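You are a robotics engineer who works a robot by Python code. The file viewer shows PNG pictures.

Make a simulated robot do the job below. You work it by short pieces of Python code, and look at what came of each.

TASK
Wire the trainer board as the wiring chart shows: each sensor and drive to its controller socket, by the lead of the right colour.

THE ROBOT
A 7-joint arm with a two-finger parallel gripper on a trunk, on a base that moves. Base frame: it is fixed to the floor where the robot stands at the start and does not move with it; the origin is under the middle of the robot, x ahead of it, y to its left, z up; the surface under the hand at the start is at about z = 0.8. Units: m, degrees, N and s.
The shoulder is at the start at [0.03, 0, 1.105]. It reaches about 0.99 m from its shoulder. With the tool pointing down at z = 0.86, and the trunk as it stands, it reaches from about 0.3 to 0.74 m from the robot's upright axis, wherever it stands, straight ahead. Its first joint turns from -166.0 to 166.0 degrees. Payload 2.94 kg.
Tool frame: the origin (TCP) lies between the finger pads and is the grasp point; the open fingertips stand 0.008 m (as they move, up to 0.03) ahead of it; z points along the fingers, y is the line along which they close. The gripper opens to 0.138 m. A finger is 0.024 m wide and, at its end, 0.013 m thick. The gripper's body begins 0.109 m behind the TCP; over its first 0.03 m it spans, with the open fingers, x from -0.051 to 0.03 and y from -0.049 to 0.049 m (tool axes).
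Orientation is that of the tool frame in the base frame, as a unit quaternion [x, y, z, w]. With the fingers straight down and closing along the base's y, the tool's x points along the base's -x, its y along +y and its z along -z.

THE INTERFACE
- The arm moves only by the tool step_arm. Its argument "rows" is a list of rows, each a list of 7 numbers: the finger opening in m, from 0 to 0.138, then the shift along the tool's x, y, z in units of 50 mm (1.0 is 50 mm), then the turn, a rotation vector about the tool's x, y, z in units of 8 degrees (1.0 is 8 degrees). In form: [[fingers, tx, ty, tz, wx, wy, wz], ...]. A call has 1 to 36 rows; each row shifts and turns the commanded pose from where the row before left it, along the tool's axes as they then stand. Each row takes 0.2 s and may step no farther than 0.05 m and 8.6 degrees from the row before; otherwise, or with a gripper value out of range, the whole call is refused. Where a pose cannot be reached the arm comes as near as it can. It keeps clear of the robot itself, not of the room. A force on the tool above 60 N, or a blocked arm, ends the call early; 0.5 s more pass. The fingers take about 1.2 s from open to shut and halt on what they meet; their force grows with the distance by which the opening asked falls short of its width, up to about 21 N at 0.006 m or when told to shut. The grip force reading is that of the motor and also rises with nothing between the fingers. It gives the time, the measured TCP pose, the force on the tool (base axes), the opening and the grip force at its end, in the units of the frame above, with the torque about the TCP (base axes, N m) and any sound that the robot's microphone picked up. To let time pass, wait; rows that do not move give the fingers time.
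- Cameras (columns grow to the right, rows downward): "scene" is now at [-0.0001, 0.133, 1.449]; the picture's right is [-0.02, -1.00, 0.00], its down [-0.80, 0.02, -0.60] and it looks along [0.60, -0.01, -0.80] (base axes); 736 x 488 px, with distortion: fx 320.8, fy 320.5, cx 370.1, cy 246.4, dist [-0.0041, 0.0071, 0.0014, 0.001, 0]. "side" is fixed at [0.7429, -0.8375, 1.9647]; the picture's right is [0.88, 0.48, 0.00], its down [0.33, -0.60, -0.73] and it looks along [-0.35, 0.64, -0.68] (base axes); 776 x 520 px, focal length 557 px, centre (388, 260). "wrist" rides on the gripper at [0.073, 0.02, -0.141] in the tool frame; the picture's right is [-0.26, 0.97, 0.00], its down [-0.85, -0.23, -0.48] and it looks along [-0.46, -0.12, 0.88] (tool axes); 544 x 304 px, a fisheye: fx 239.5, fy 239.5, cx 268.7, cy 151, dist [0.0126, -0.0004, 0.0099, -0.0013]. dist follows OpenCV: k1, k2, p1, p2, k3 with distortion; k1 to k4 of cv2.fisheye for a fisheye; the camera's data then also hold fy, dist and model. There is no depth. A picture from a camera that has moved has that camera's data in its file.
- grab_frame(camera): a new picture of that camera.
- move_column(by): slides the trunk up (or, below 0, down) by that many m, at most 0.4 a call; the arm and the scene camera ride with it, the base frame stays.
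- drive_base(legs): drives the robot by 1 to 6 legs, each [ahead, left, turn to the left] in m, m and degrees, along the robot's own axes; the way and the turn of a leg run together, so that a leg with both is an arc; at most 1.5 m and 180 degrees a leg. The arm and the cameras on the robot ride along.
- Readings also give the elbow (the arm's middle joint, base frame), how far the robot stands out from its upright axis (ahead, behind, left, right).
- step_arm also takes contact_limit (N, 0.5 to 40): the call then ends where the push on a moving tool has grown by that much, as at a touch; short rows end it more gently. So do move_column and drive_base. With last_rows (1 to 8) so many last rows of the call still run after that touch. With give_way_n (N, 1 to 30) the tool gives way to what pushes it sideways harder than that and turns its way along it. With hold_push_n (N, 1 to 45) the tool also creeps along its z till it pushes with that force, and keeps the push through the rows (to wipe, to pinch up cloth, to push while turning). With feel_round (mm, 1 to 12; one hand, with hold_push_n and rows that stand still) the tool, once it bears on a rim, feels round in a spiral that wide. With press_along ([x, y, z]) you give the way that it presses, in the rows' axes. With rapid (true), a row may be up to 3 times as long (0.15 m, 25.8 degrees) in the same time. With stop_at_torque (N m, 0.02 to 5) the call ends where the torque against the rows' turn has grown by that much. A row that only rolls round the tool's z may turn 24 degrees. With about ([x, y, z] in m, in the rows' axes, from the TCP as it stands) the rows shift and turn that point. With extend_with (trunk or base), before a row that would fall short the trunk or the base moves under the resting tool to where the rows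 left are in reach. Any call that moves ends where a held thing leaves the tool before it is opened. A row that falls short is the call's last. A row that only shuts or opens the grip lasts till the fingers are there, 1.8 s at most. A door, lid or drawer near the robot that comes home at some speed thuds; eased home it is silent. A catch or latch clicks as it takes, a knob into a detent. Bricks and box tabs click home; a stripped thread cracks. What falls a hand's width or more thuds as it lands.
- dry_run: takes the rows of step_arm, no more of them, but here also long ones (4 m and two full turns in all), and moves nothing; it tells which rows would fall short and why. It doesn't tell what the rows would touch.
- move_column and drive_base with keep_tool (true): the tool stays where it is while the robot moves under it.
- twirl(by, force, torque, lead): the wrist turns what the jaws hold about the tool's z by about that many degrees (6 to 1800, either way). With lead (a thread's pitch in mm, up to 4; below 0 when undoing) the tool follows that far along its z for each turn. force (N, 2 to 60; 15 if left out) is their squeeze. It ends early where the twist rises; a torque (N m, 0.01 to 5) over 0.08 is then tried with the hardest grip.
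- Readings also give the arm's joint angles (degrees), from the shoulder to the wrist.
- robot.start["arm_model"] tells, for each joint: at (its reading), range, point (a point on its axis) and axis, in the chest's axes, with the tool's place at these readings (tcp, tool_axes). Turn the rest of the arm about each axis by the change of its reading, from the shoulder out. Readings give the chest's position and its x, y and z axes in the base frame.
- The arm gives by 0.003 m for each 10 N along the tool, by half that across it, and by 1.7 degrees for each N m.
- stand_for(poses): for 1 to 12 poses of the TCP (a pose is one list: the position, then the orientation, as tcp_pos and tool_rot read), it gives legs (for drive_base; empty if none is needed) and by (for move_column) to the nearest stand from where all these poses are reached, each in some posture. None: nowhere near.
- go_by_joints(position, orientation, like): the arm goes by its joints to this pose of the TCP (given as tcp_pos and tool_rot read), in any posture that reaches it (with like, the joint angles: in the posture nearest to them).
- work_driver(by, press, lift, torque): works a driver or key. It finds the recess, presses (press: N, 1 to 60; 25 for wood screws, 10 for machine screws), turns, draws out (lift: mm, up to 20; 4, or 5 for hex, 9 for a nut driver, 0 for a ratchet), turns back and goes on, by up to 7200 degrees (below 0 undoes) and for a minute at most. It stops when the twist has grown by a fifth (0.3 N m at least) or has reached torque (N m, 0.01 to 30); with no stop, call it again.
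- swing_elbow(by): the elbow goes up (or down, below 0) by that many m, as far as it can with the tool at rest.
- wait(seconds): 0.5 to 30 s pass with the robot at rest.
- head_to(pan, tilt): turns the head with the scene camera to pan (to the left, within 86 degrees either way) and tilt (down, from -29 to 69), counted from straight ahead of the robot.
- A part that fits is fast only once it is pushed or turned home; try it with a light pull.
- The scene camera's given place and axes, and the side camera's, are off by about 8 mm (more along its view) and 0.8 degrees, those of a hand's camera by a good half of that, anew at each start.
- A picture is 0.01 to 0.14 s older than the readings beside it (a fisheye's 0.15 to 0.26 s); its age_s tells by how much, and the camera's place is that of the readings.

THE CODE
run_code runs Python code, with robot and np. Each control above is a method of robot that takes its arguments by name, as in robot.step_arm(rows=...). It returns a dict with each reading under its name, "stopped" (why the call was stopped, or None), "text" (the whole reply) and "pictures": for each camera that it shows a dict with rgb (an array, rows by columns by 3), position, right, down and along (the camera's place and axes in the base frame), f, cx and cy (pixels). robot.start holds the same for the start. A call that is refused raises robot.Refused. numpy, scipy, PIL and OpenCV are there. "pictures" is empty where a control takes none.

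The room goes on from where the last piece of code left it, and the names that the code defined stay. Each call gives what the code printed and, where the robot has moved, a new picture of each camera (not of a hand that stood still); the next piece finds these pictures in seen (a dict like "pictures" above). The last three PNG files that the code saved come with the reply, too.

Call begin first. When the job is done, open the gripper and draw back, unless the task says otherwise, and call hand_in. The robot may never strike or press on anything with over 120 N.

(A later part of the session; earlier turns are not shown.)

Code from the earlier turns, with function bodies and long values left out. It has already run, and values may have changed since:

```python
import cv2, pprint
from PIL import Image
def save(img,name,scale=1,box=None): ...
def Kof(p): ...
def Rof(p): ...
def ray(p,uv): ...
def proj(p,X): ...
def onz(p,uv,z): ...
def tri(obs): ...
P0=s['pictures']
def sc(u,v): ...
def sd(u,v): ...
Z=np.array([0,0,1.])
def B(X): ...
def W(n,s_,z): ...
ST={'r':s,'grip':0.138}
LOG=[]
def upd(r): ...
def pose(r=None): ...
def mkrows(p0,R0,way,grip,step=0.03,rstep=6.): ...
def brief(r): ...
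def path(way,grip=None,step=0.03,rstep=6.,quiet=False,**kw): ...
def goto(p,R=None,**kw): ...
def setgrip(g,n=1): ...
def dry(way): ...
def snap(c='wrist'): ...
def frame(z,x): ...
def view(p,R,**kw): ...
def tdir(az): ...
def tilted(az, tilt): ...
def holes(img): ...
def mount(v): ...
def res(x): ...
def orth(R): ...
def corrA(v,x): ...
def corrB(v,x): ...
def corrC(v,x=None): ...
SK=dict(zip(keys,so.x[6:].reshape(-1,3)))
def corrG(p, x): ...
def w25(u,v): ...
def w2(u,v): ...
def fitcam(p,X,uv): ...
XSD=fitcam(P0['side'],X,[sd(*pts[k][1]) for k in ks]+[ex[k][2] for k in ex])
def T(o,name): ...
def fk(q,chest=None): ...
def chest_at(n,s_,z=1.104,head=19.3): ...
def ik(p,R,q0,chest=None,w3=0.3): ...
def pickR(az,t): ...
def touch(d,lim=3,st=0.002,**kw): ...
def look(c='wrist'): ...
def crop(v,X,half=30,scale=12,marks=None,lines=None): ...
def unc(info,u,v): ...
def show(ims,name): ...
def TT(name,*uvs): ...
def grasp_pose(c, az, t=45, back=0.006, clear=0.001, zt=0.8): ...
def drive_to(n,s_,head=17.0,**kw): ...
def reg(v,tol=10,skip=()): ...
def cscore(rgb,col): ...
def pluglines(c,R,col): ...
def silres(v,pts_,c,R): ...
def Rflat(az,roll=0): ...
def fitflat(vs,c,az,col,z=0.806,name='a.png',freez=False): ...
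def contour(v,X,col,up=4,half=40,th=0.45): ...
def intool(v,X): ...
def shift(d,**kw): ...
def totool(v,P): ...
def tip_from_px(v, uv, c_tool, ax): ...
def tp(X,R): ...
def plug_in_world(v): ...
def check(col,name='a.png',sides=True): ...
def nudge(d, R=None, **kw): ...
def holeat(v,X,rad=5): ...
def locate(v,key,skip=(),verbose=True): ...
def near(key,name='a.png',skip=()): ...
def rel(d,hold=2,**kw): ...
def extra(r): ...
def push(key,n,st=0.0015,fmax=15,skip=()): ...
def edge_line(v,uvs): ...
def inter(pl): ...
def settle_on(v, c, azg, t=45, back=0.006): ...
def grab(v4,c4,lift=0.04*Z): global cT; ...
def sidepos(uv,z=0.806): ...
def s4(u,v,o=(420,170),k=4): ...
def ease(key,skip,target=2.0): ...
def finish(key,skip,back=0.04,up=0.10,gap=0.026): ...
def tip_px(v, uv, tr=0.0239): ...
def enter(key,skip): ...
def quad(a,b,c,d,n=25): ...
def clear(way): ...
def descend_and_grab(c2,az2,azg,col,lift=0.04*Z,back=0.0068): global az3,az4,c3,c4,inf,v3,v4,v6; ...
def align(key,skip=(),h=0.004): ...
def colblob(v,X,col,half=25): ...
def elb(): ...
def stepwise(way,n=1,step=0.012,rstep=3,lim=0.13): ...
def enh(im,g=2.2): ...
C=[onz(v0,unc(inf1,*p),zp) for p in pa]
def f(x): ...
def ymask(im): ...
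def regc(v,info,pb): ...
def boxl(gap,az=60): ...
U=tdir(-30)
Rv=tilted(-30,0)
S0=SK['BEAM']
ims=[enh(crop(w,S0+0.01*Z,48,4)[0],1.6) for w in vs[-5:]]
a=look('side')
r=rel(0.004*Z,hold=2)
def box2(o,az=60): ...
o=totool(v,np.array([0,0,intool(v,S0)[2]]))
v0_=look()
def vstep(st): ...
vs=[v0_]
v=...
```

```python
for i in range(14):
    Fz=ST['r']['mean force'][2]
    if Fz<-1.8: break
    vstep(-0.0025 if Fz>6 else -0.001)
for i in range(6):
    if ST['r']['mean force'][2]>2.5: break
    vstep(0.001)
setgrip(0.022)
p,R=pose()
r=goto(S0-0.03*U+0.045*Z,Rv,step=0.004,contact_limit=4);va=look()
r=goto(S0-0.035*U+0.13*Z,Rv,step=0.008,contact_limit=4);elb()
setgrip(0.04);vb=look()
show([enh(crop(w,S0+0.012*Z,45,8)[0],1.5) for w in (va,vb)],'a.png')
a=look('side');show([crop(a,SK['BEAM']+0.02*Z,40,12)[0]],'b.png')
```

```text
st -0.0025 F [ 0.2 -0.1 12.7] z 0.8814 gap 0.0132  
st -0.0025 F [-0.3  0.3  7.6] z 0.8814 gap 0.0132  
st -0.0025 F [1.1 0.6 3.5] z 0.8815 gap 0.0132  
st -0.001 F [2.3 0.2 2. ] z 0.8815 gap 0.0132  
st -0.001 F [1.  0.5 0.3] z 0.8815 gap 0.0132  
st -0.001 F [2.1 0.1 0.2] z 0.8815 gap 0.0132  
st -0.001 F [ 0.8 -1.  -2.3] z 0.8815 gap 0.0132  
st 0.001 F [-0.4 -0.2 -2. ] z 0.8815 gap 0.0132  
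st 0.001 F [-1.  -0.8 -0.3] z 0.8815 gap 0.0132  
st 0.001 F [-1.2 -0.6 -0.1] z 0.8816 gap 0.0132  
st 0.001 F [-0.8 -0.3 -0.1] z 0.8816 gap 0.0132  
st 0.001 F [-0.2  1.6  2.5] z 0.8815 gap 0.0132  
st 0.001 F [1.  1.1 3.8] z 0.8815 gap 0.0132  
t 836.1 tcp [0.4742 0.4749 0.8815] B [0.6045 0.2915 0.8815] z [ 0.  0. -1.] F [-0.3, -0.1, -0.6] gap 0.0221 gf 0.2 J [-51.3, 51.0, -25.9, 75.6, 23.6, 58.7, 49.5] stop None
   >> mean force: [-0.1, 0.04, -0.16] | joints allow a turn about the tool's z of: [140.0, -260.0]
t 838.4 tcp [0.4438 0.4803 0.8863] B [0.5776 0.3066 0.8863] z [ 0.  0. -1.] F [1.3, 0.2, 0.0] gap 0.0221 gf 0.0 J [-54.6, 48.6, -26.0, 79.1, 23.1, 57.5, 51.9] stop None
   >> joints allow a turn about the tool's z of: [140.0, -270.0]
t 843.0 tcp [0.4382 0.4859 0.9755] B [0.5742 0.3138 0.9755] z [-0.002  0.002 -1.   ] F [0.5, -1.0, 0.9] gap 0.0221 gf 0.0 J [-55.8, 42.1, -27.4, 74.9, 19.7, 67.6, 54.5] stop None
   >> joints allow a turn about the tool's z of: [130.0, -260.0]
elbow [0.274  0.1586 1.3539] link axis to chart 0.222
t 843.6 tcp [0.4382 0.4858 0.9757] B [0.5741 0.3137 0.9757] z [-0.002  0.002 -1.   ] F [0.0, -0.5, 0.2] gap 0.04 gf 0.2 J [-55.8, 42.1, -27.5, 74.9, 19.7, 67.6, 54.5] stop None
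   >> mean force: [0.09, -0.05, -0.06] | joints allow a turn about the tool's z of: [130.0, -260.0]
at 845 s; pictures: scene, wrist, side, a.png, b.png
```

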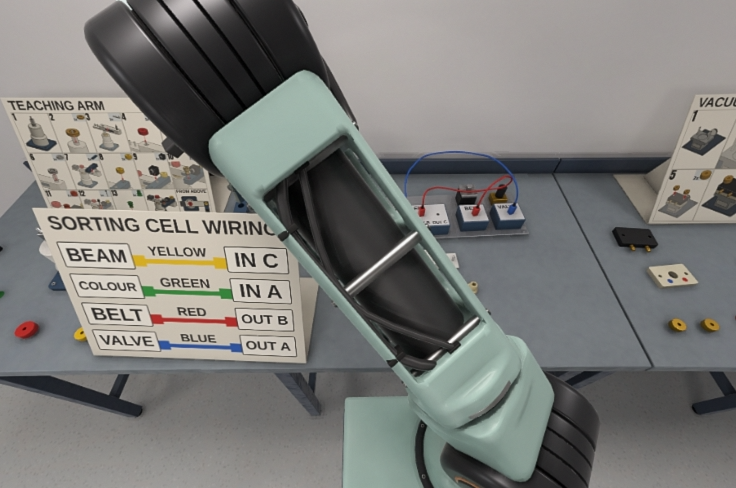

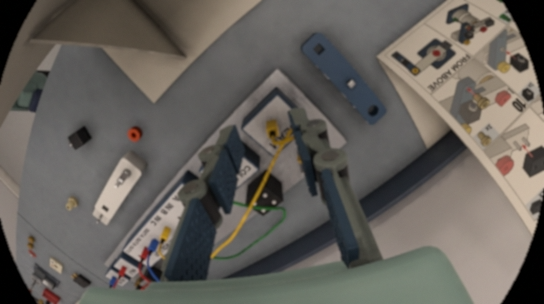

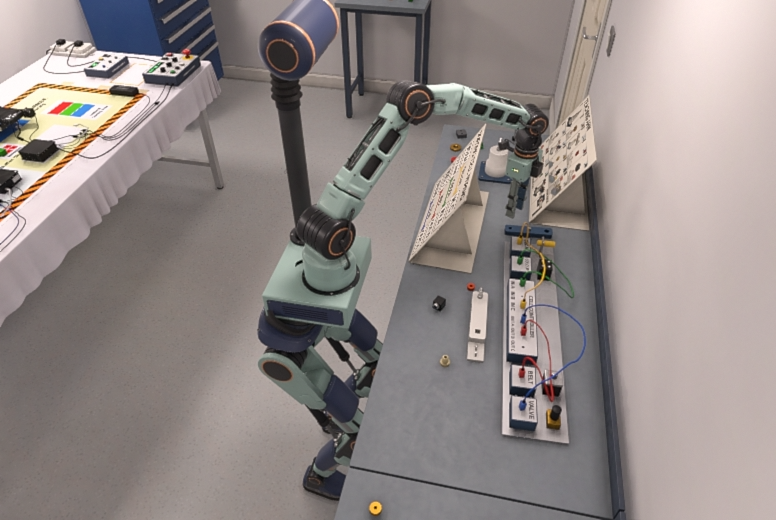

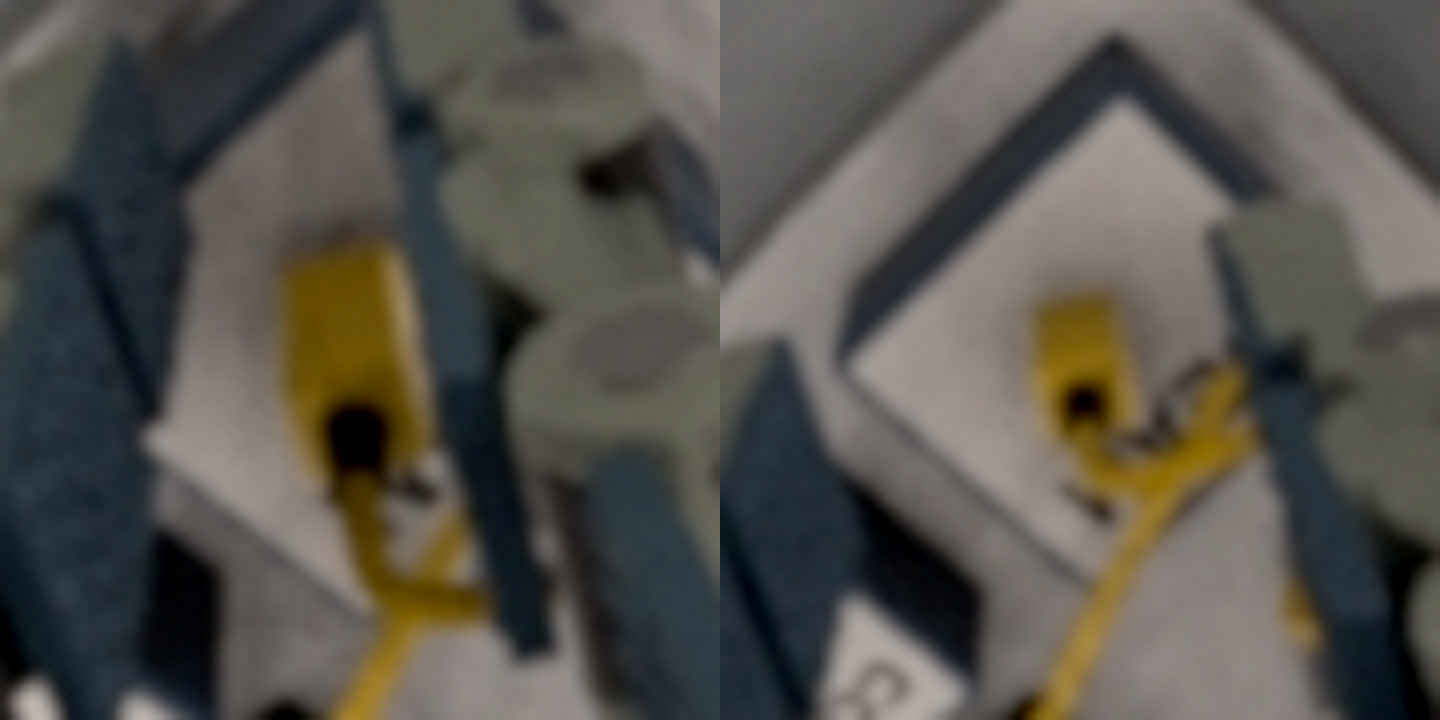

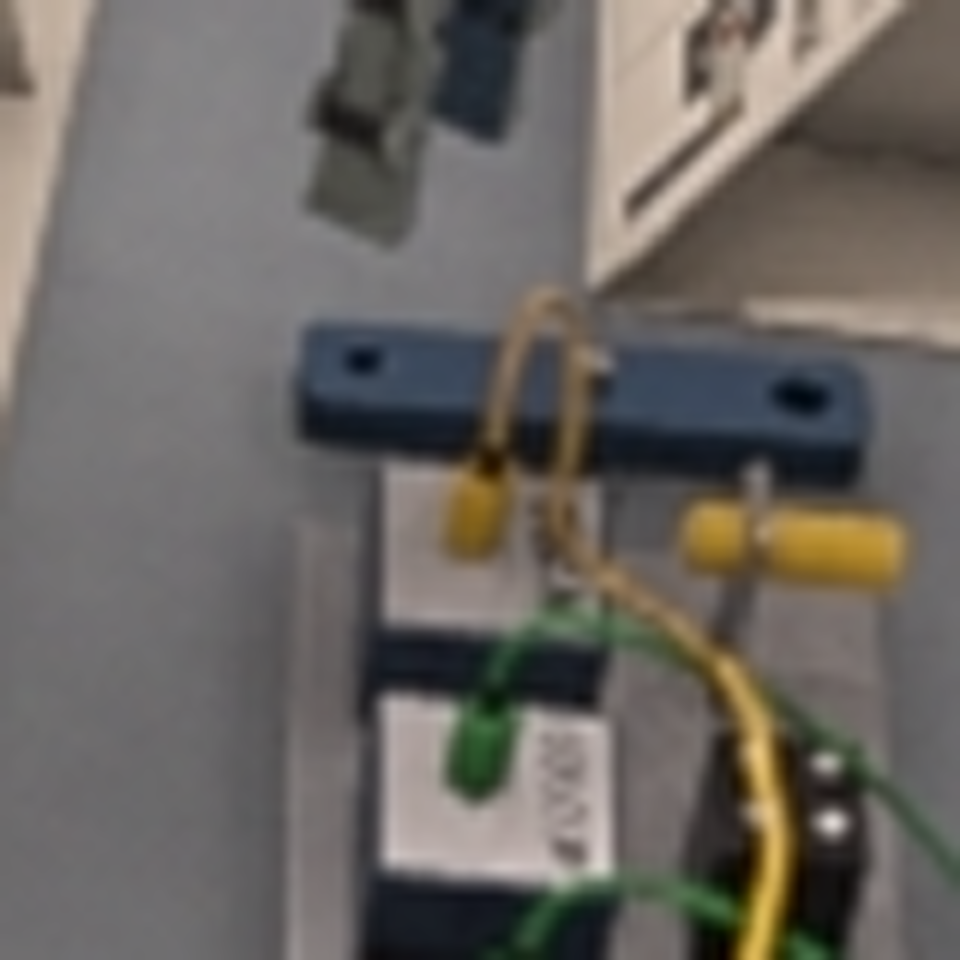

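```python
setgrip(0.09)
way=[(W(0.575,0.29,1.04),tilted(-25,0)),(W(0.56,0.16,1.07),tilted(0,0)),(W(0.53,0.04,1.04),tilted(0,10))]
clear(way)
ok=stepwise(way,step=0.012,rstep=3,lim=0.13)
v1=look()
way=[(W(0.52,-0.14,1.04),tilted(0,10))]
ok=stepwise(way,step=0.012,rstep=3,lim=0.13)
v2=look()
up=lambda v:cv2.resize(v['rgb'][::-1,::-1],None,fx=3,fy=3,interpolation=cv2.INTER_CUBIC)
Image.fromarray(up(v1)).save('a.png');Image.fromarray(up(v2)).save('b.png')
```

```text
t 845.4 tcp [0.4382 0.4858 0.9756] B [0.5741 0.3137 0.9756] z [-0.002  0.002 -1.   ] F [-0.8, -0.8, -0.1] gap 0.0906 gf 0.2 J [-55.8, 42.1, -27.4, 74.9, 19.7, 67.6, 54.5] stop None
   >> mean force: [0.07, -0.03, 0.23] | joints allow a turn about the tool's z of: [130.0, -260.0]
chart 0.070 wall 0.228
chart 0.104 wall 0.228
chart 0.105 wall 0.236
t 847.1 tcp [0.4487 0.4601 1.0403] B [0.5756 0.2859 1.0403] z [ 0.006 -0.006 -1.   ] F [0.0, -0.3, -0.1] gap 0.0906 gf 0.0 J [-54.3, 36.7, -27.7, 73.2, 16.4, 74.1, 49.8] stop None
   >> joints allow a turn about the tool's z of: [140.0, -240.0]
elbow [0.2646 0.1372 1.3746] link axis to chart 0.274
t 849.7 tcp [0.476  0.3375 1.07  ] B [0.5608 0.1612 1.07  ] z [-0.005  0.003 -1.   ] F [1.2, -0.3, 0.0] gap 0.0906 gf 0.1 J [-46.5, 22.5, -27.1, 89.5, 11.0, 70.7, 15.7] stop None
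   >> joints allow a turn about the tool's z of: [190.0, -200.0]
elbow [0.2359 0.0618 1.4264] link axis to chart 0.309
t 852.4 tcp [0.486  0.2128 1.0404] B [0.529  0.0402 1.0404] z [ 0.158  0.058 -0.986] F [0.9, -0.1, -0.3] gap 0.0906 gf 0.0 J [-43.4, 6.6, -31.0, 115.5, 2.3, 49.3, 9.3] stop None
   >> joints allow a turn about the tool's z of: [220.0, -180.0]
elbow [ 0.1711 -0.0088  1.4582] link axis to chart 0.295
t 856.4 tcp [0.5376 0.0385 1.0399] B [ 0.5201 -0.1413  1.0399] z [ 0.166  0.06  -0.984] F [-0.2, -0.1, 0.2] gap 0.0906 gf 0.0 J [-24.9, 5.9, -39.8, 117.0, 9.0, 49.1, -21.6] stop None
   >> joints allow a turn about the tool's z of: [240.0, -150.0]
elbow [ 0.173  -0.04    1.4598] link axis to chart 0.387
at 857 s; pictures: scene, wrist, side, a.png, b.png
```

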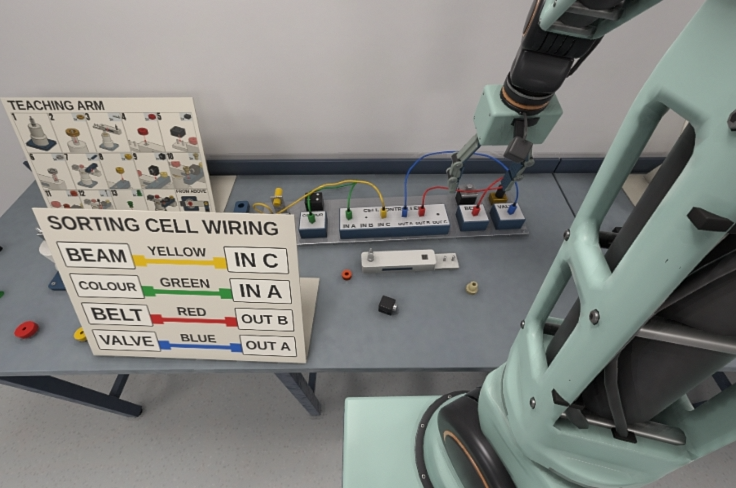

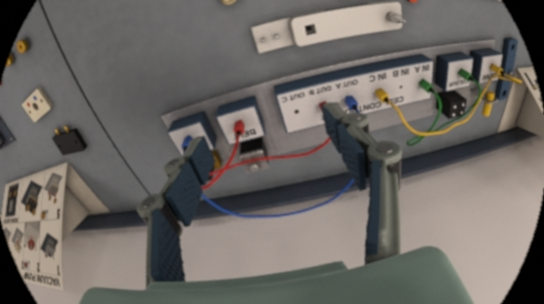

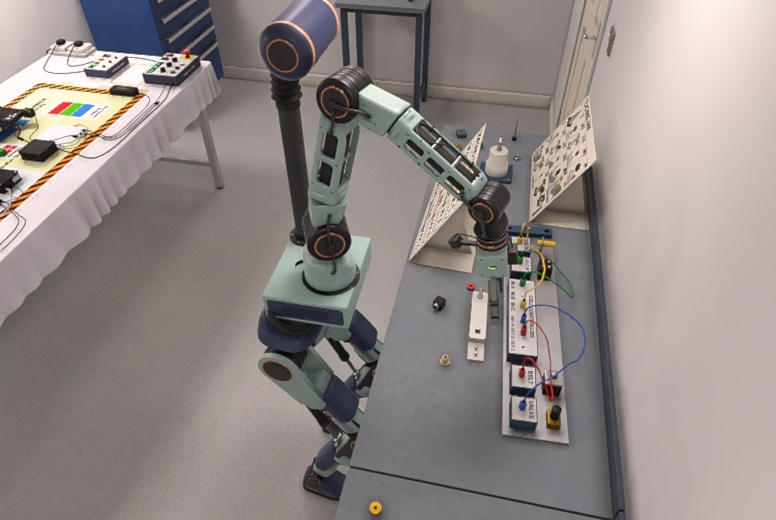

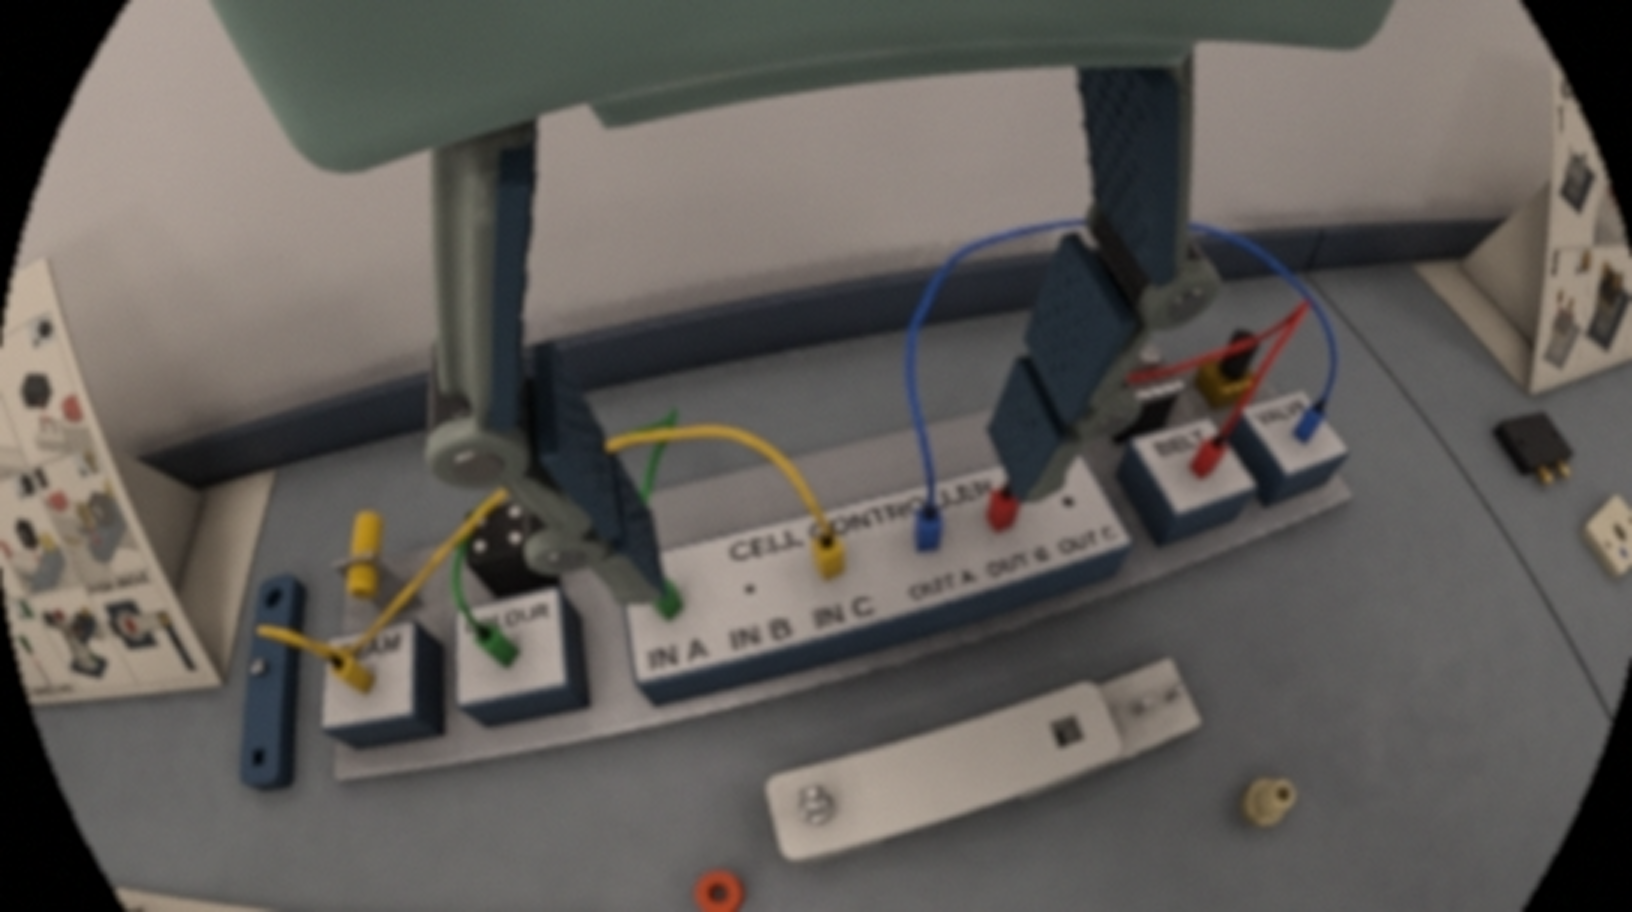

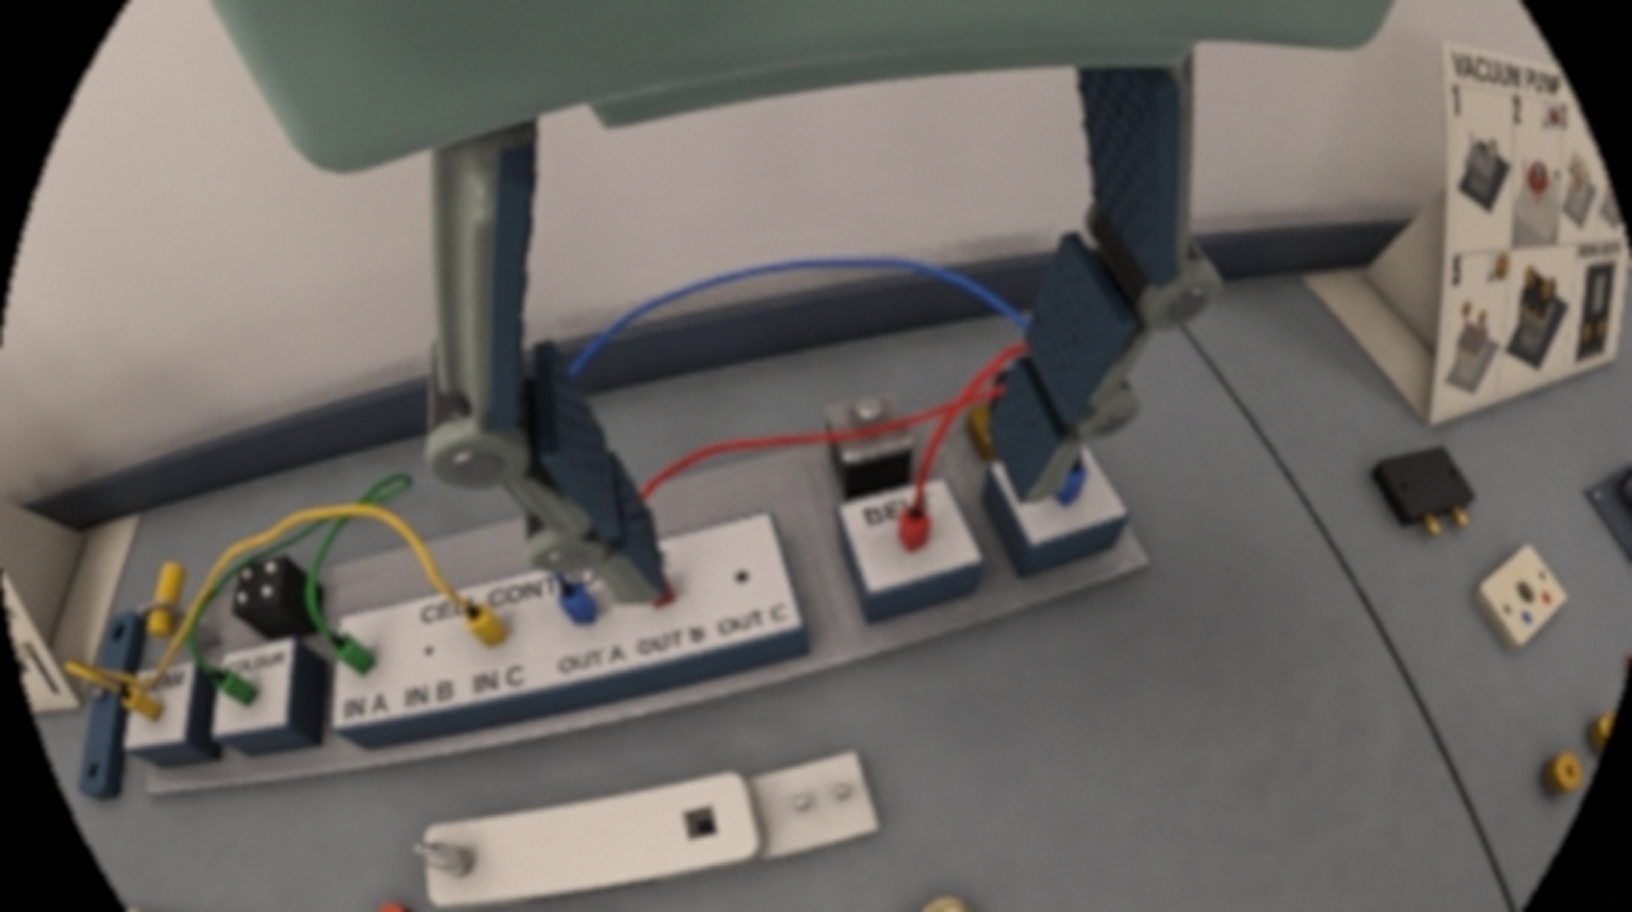

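```python
setgrip(0.12)
ok=stepwise([(W(0.52,-0.20,1.12),tilted(-10,5))],step=0.015,rstep=3)
r=upd(robot.drive_base(legs=[[-0.25,0,0]]));brief(r);elb()
upd(robot.wait(seconds=3))
a=look('side');b=look('scene')
s0=P0['side']['rgb']
cr=lambda im:cv2.resize(im[90:520,340:640],None,fx=2.6,fy=2.6,interpolation=cv2.INTER_CUBIC)
show([cr(s0),cr(a['rgb'])],'a.png')
sides=[p for c,p in LOG if c=='side']
old=[p for p in sides if abs(B(p['tcp'][0])[1]+0.219)<0.005 and abs(p['tcp'][0][2]-1.021)<0.005][-1]
old=corrG(old,XSD)
keys=['BEAM','COLOUR','INA','INC','OUTA','OUTB','BELT','VALVE']
Image.fromarray(np.vstack([np.hstack([crop(w,SK[k]+0.015*Z,11,11)[0] for k in keys]) for w in (old,a)])).save('b.png')
Image.fromarray(cv2.resize(b['rgb'],None,fx=2,fy=2,interpolation=cv2.INTER_CUBIC)).save('c.png')
```

```text
t 857.7 tcp [0.5376 0.039  1.0398] B [ 0.5203 -0.1409  1.0398] z [ 0.168  0.06  -0.984] F [0.3, 0.6, 0.8] gap 0.1202 gf 0.0 J [-25.0, 5.8, -39.8, 117.0, 8.8, 49.0, -21.4] stop None
   >> mean force: [-0.04, 0.01, 0.13] | joints allow a turn about the tool's z of: [240.0, -150.0]
t 859.6 tcp [ 0.5567 -0.0169  1.1215] B [ 0.5198 -0.1999  1.1215] z [ 0.085  0.013 -0.996] F [-0.6, 0.2, -0.1] gap 0.1202 gf 0.1 J [-23.8, 8.9, -47.8, 100.3, 8.4, 69.0, -18.3] stop None
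   >> joints allow a turn about the tool's z of: [240.0, -150.0]
elbow [ 0.1856 -0.0397  1.4531] link axis to chart 0.387
t 861.6 tcp [ 0.3214 -0.0898  1.1209] B [ 0.2737 -0.191   1.1209] z [ 0.087  0.011 -0.996] F [-0.1, 0.2, -0.5] gap 0.1202 gf 0.0 J [-23.9, 8.8, -47.7, 100.3, 8.3, 68.9, -18.2] stop None
elbow [-0.0574 -0.03    1.4584] link axis to chart 0.535
at 866 s; pictures: scene, wrist, side, a.png, b.png, c.png
```

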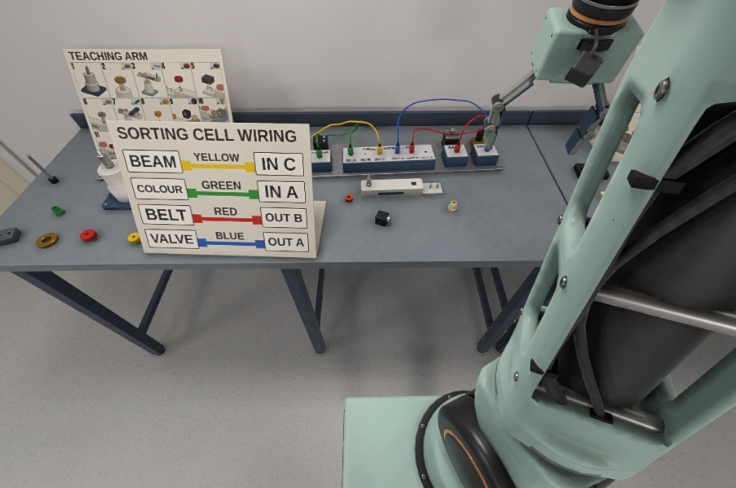

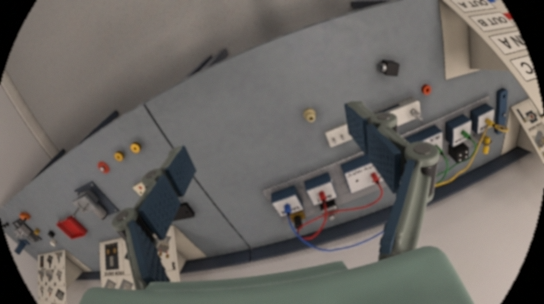

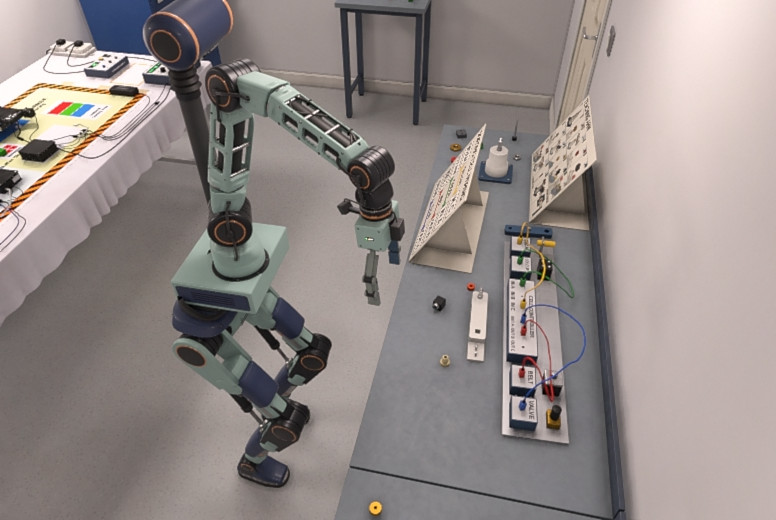

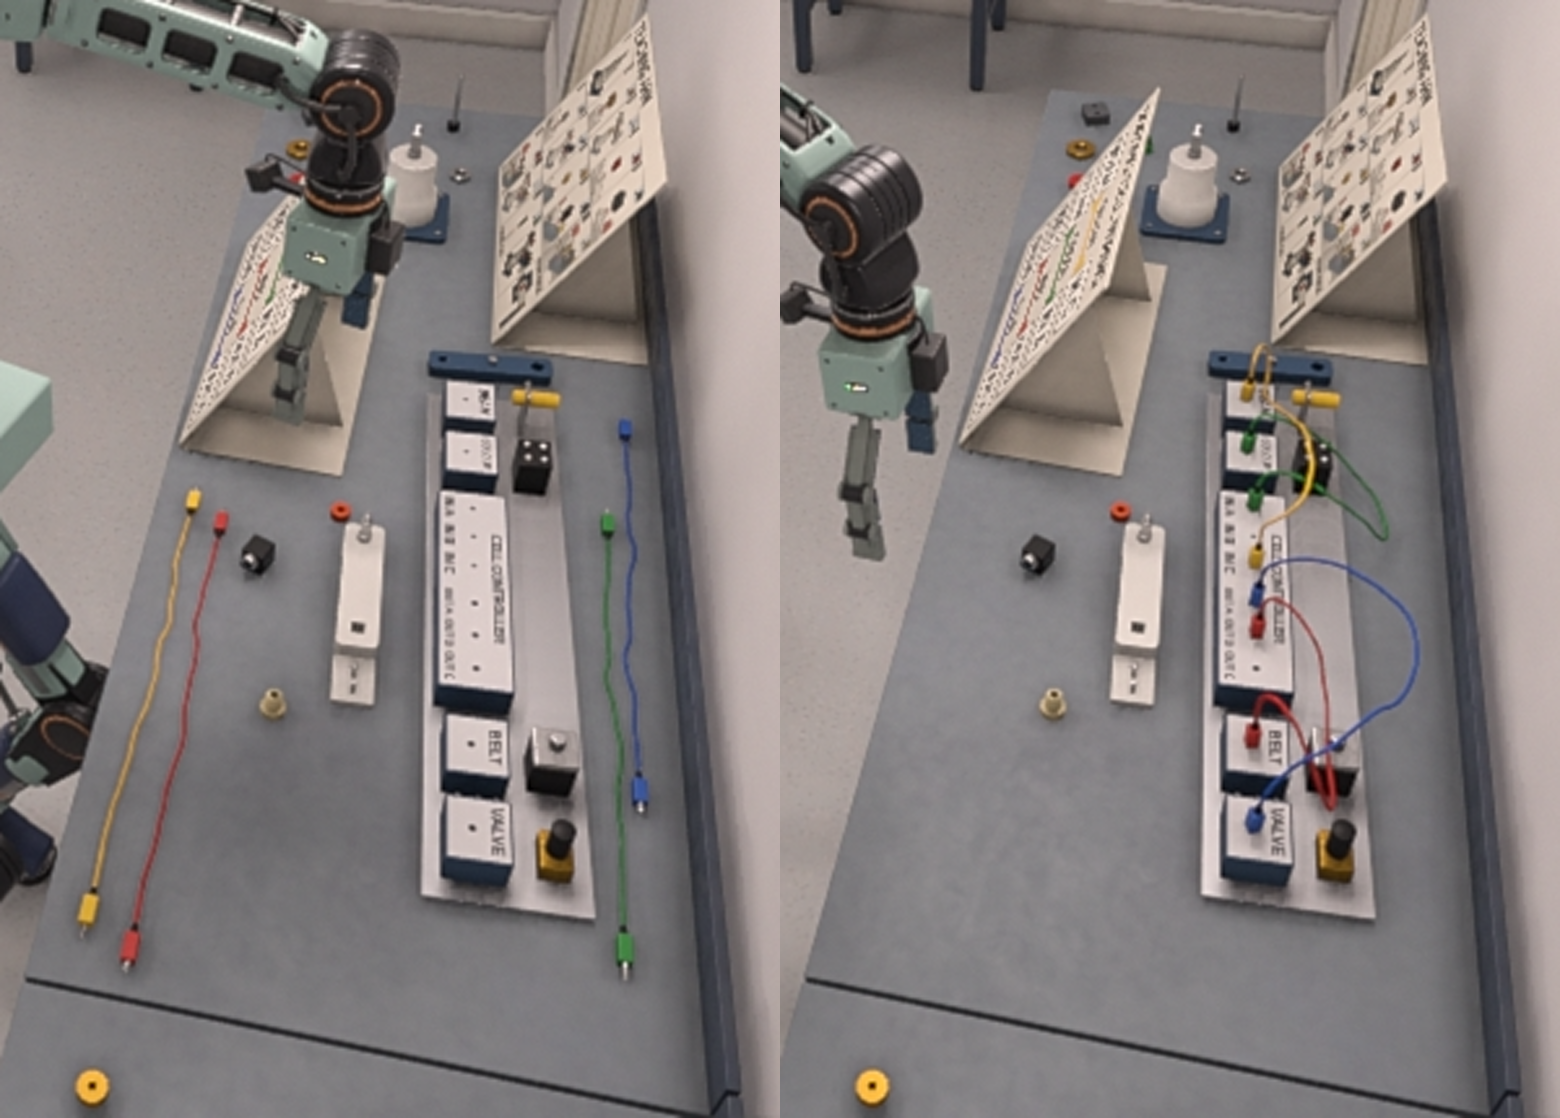

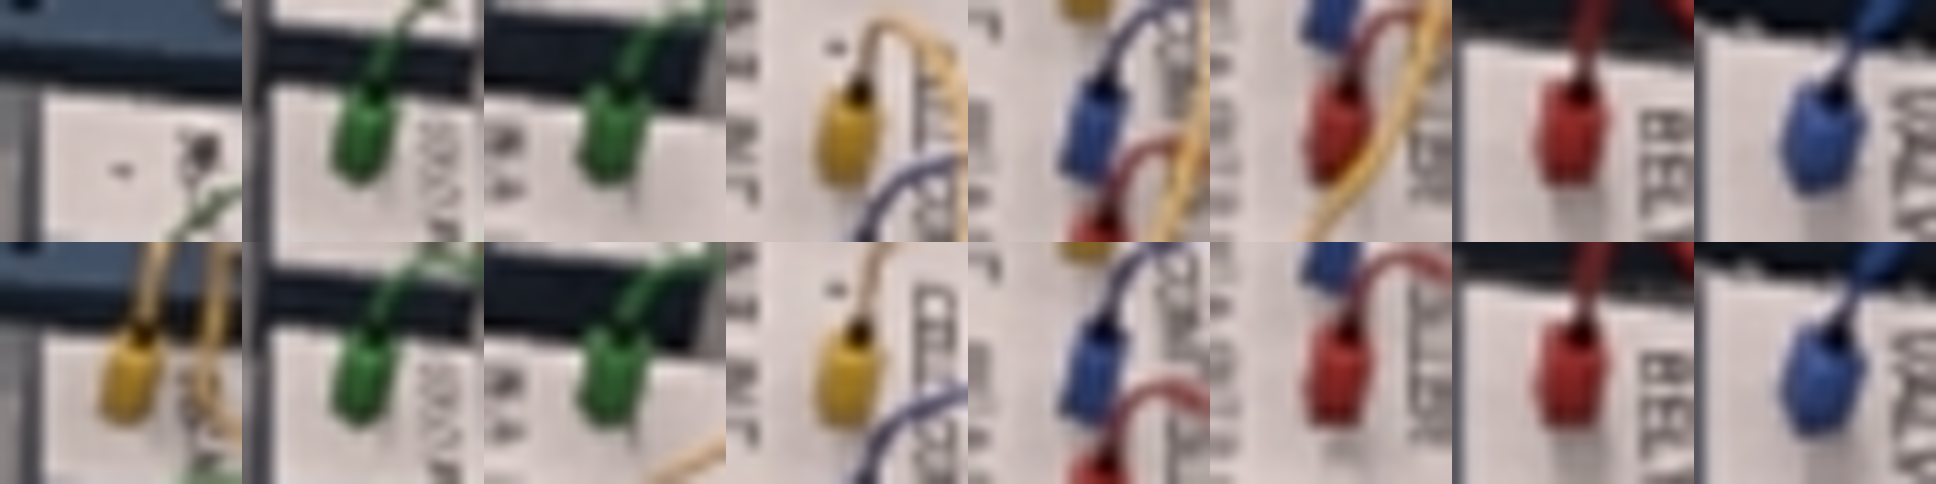

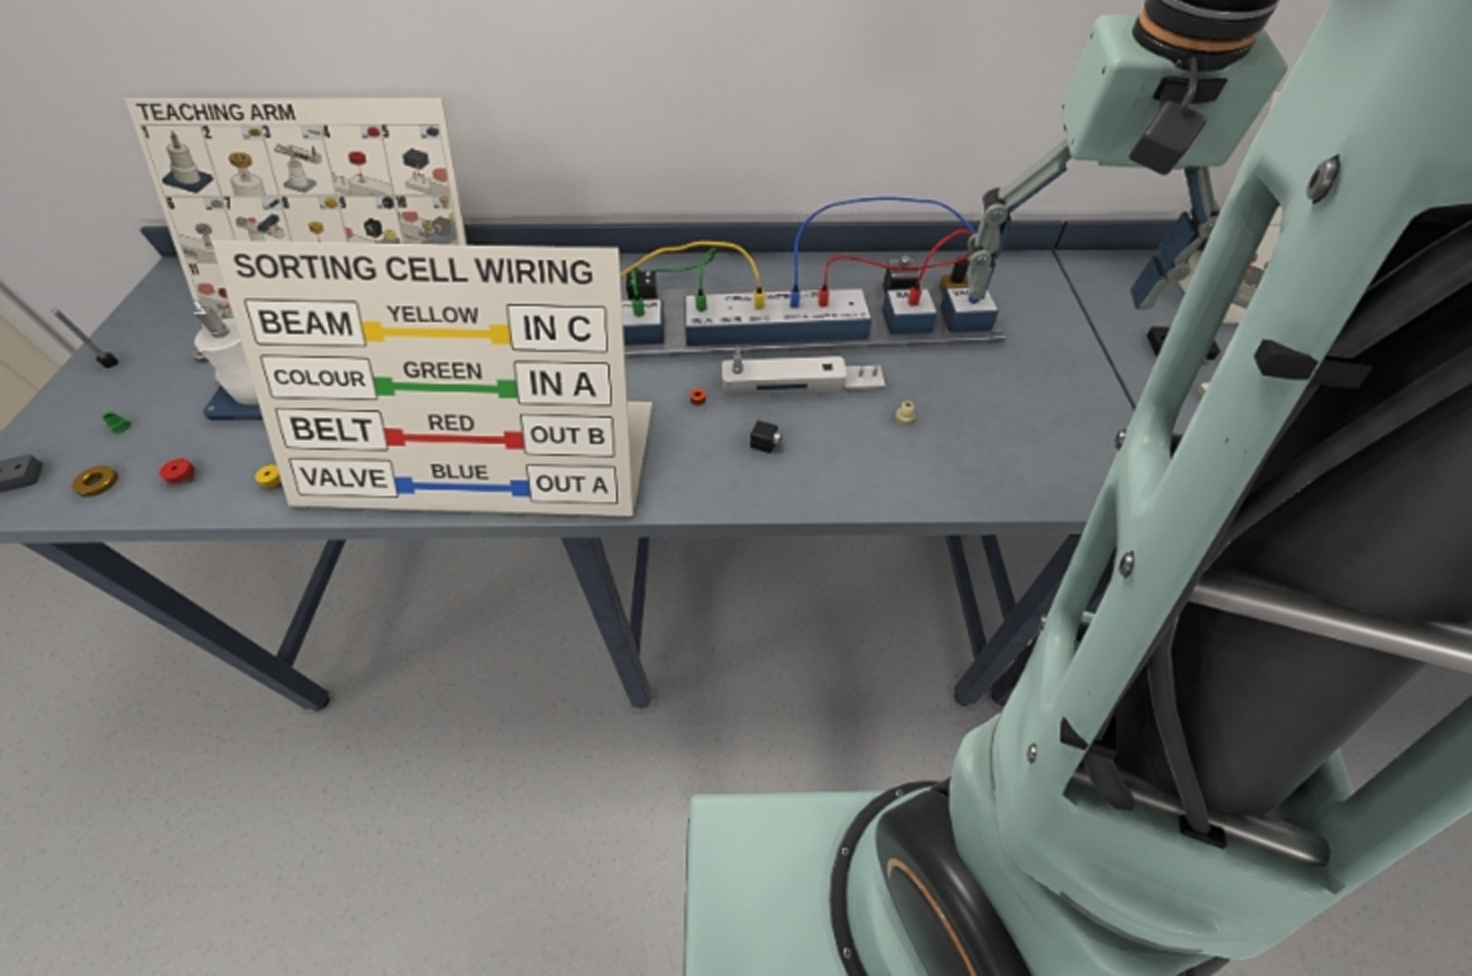

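Request:
hand_in()

```text
Handed in.
```

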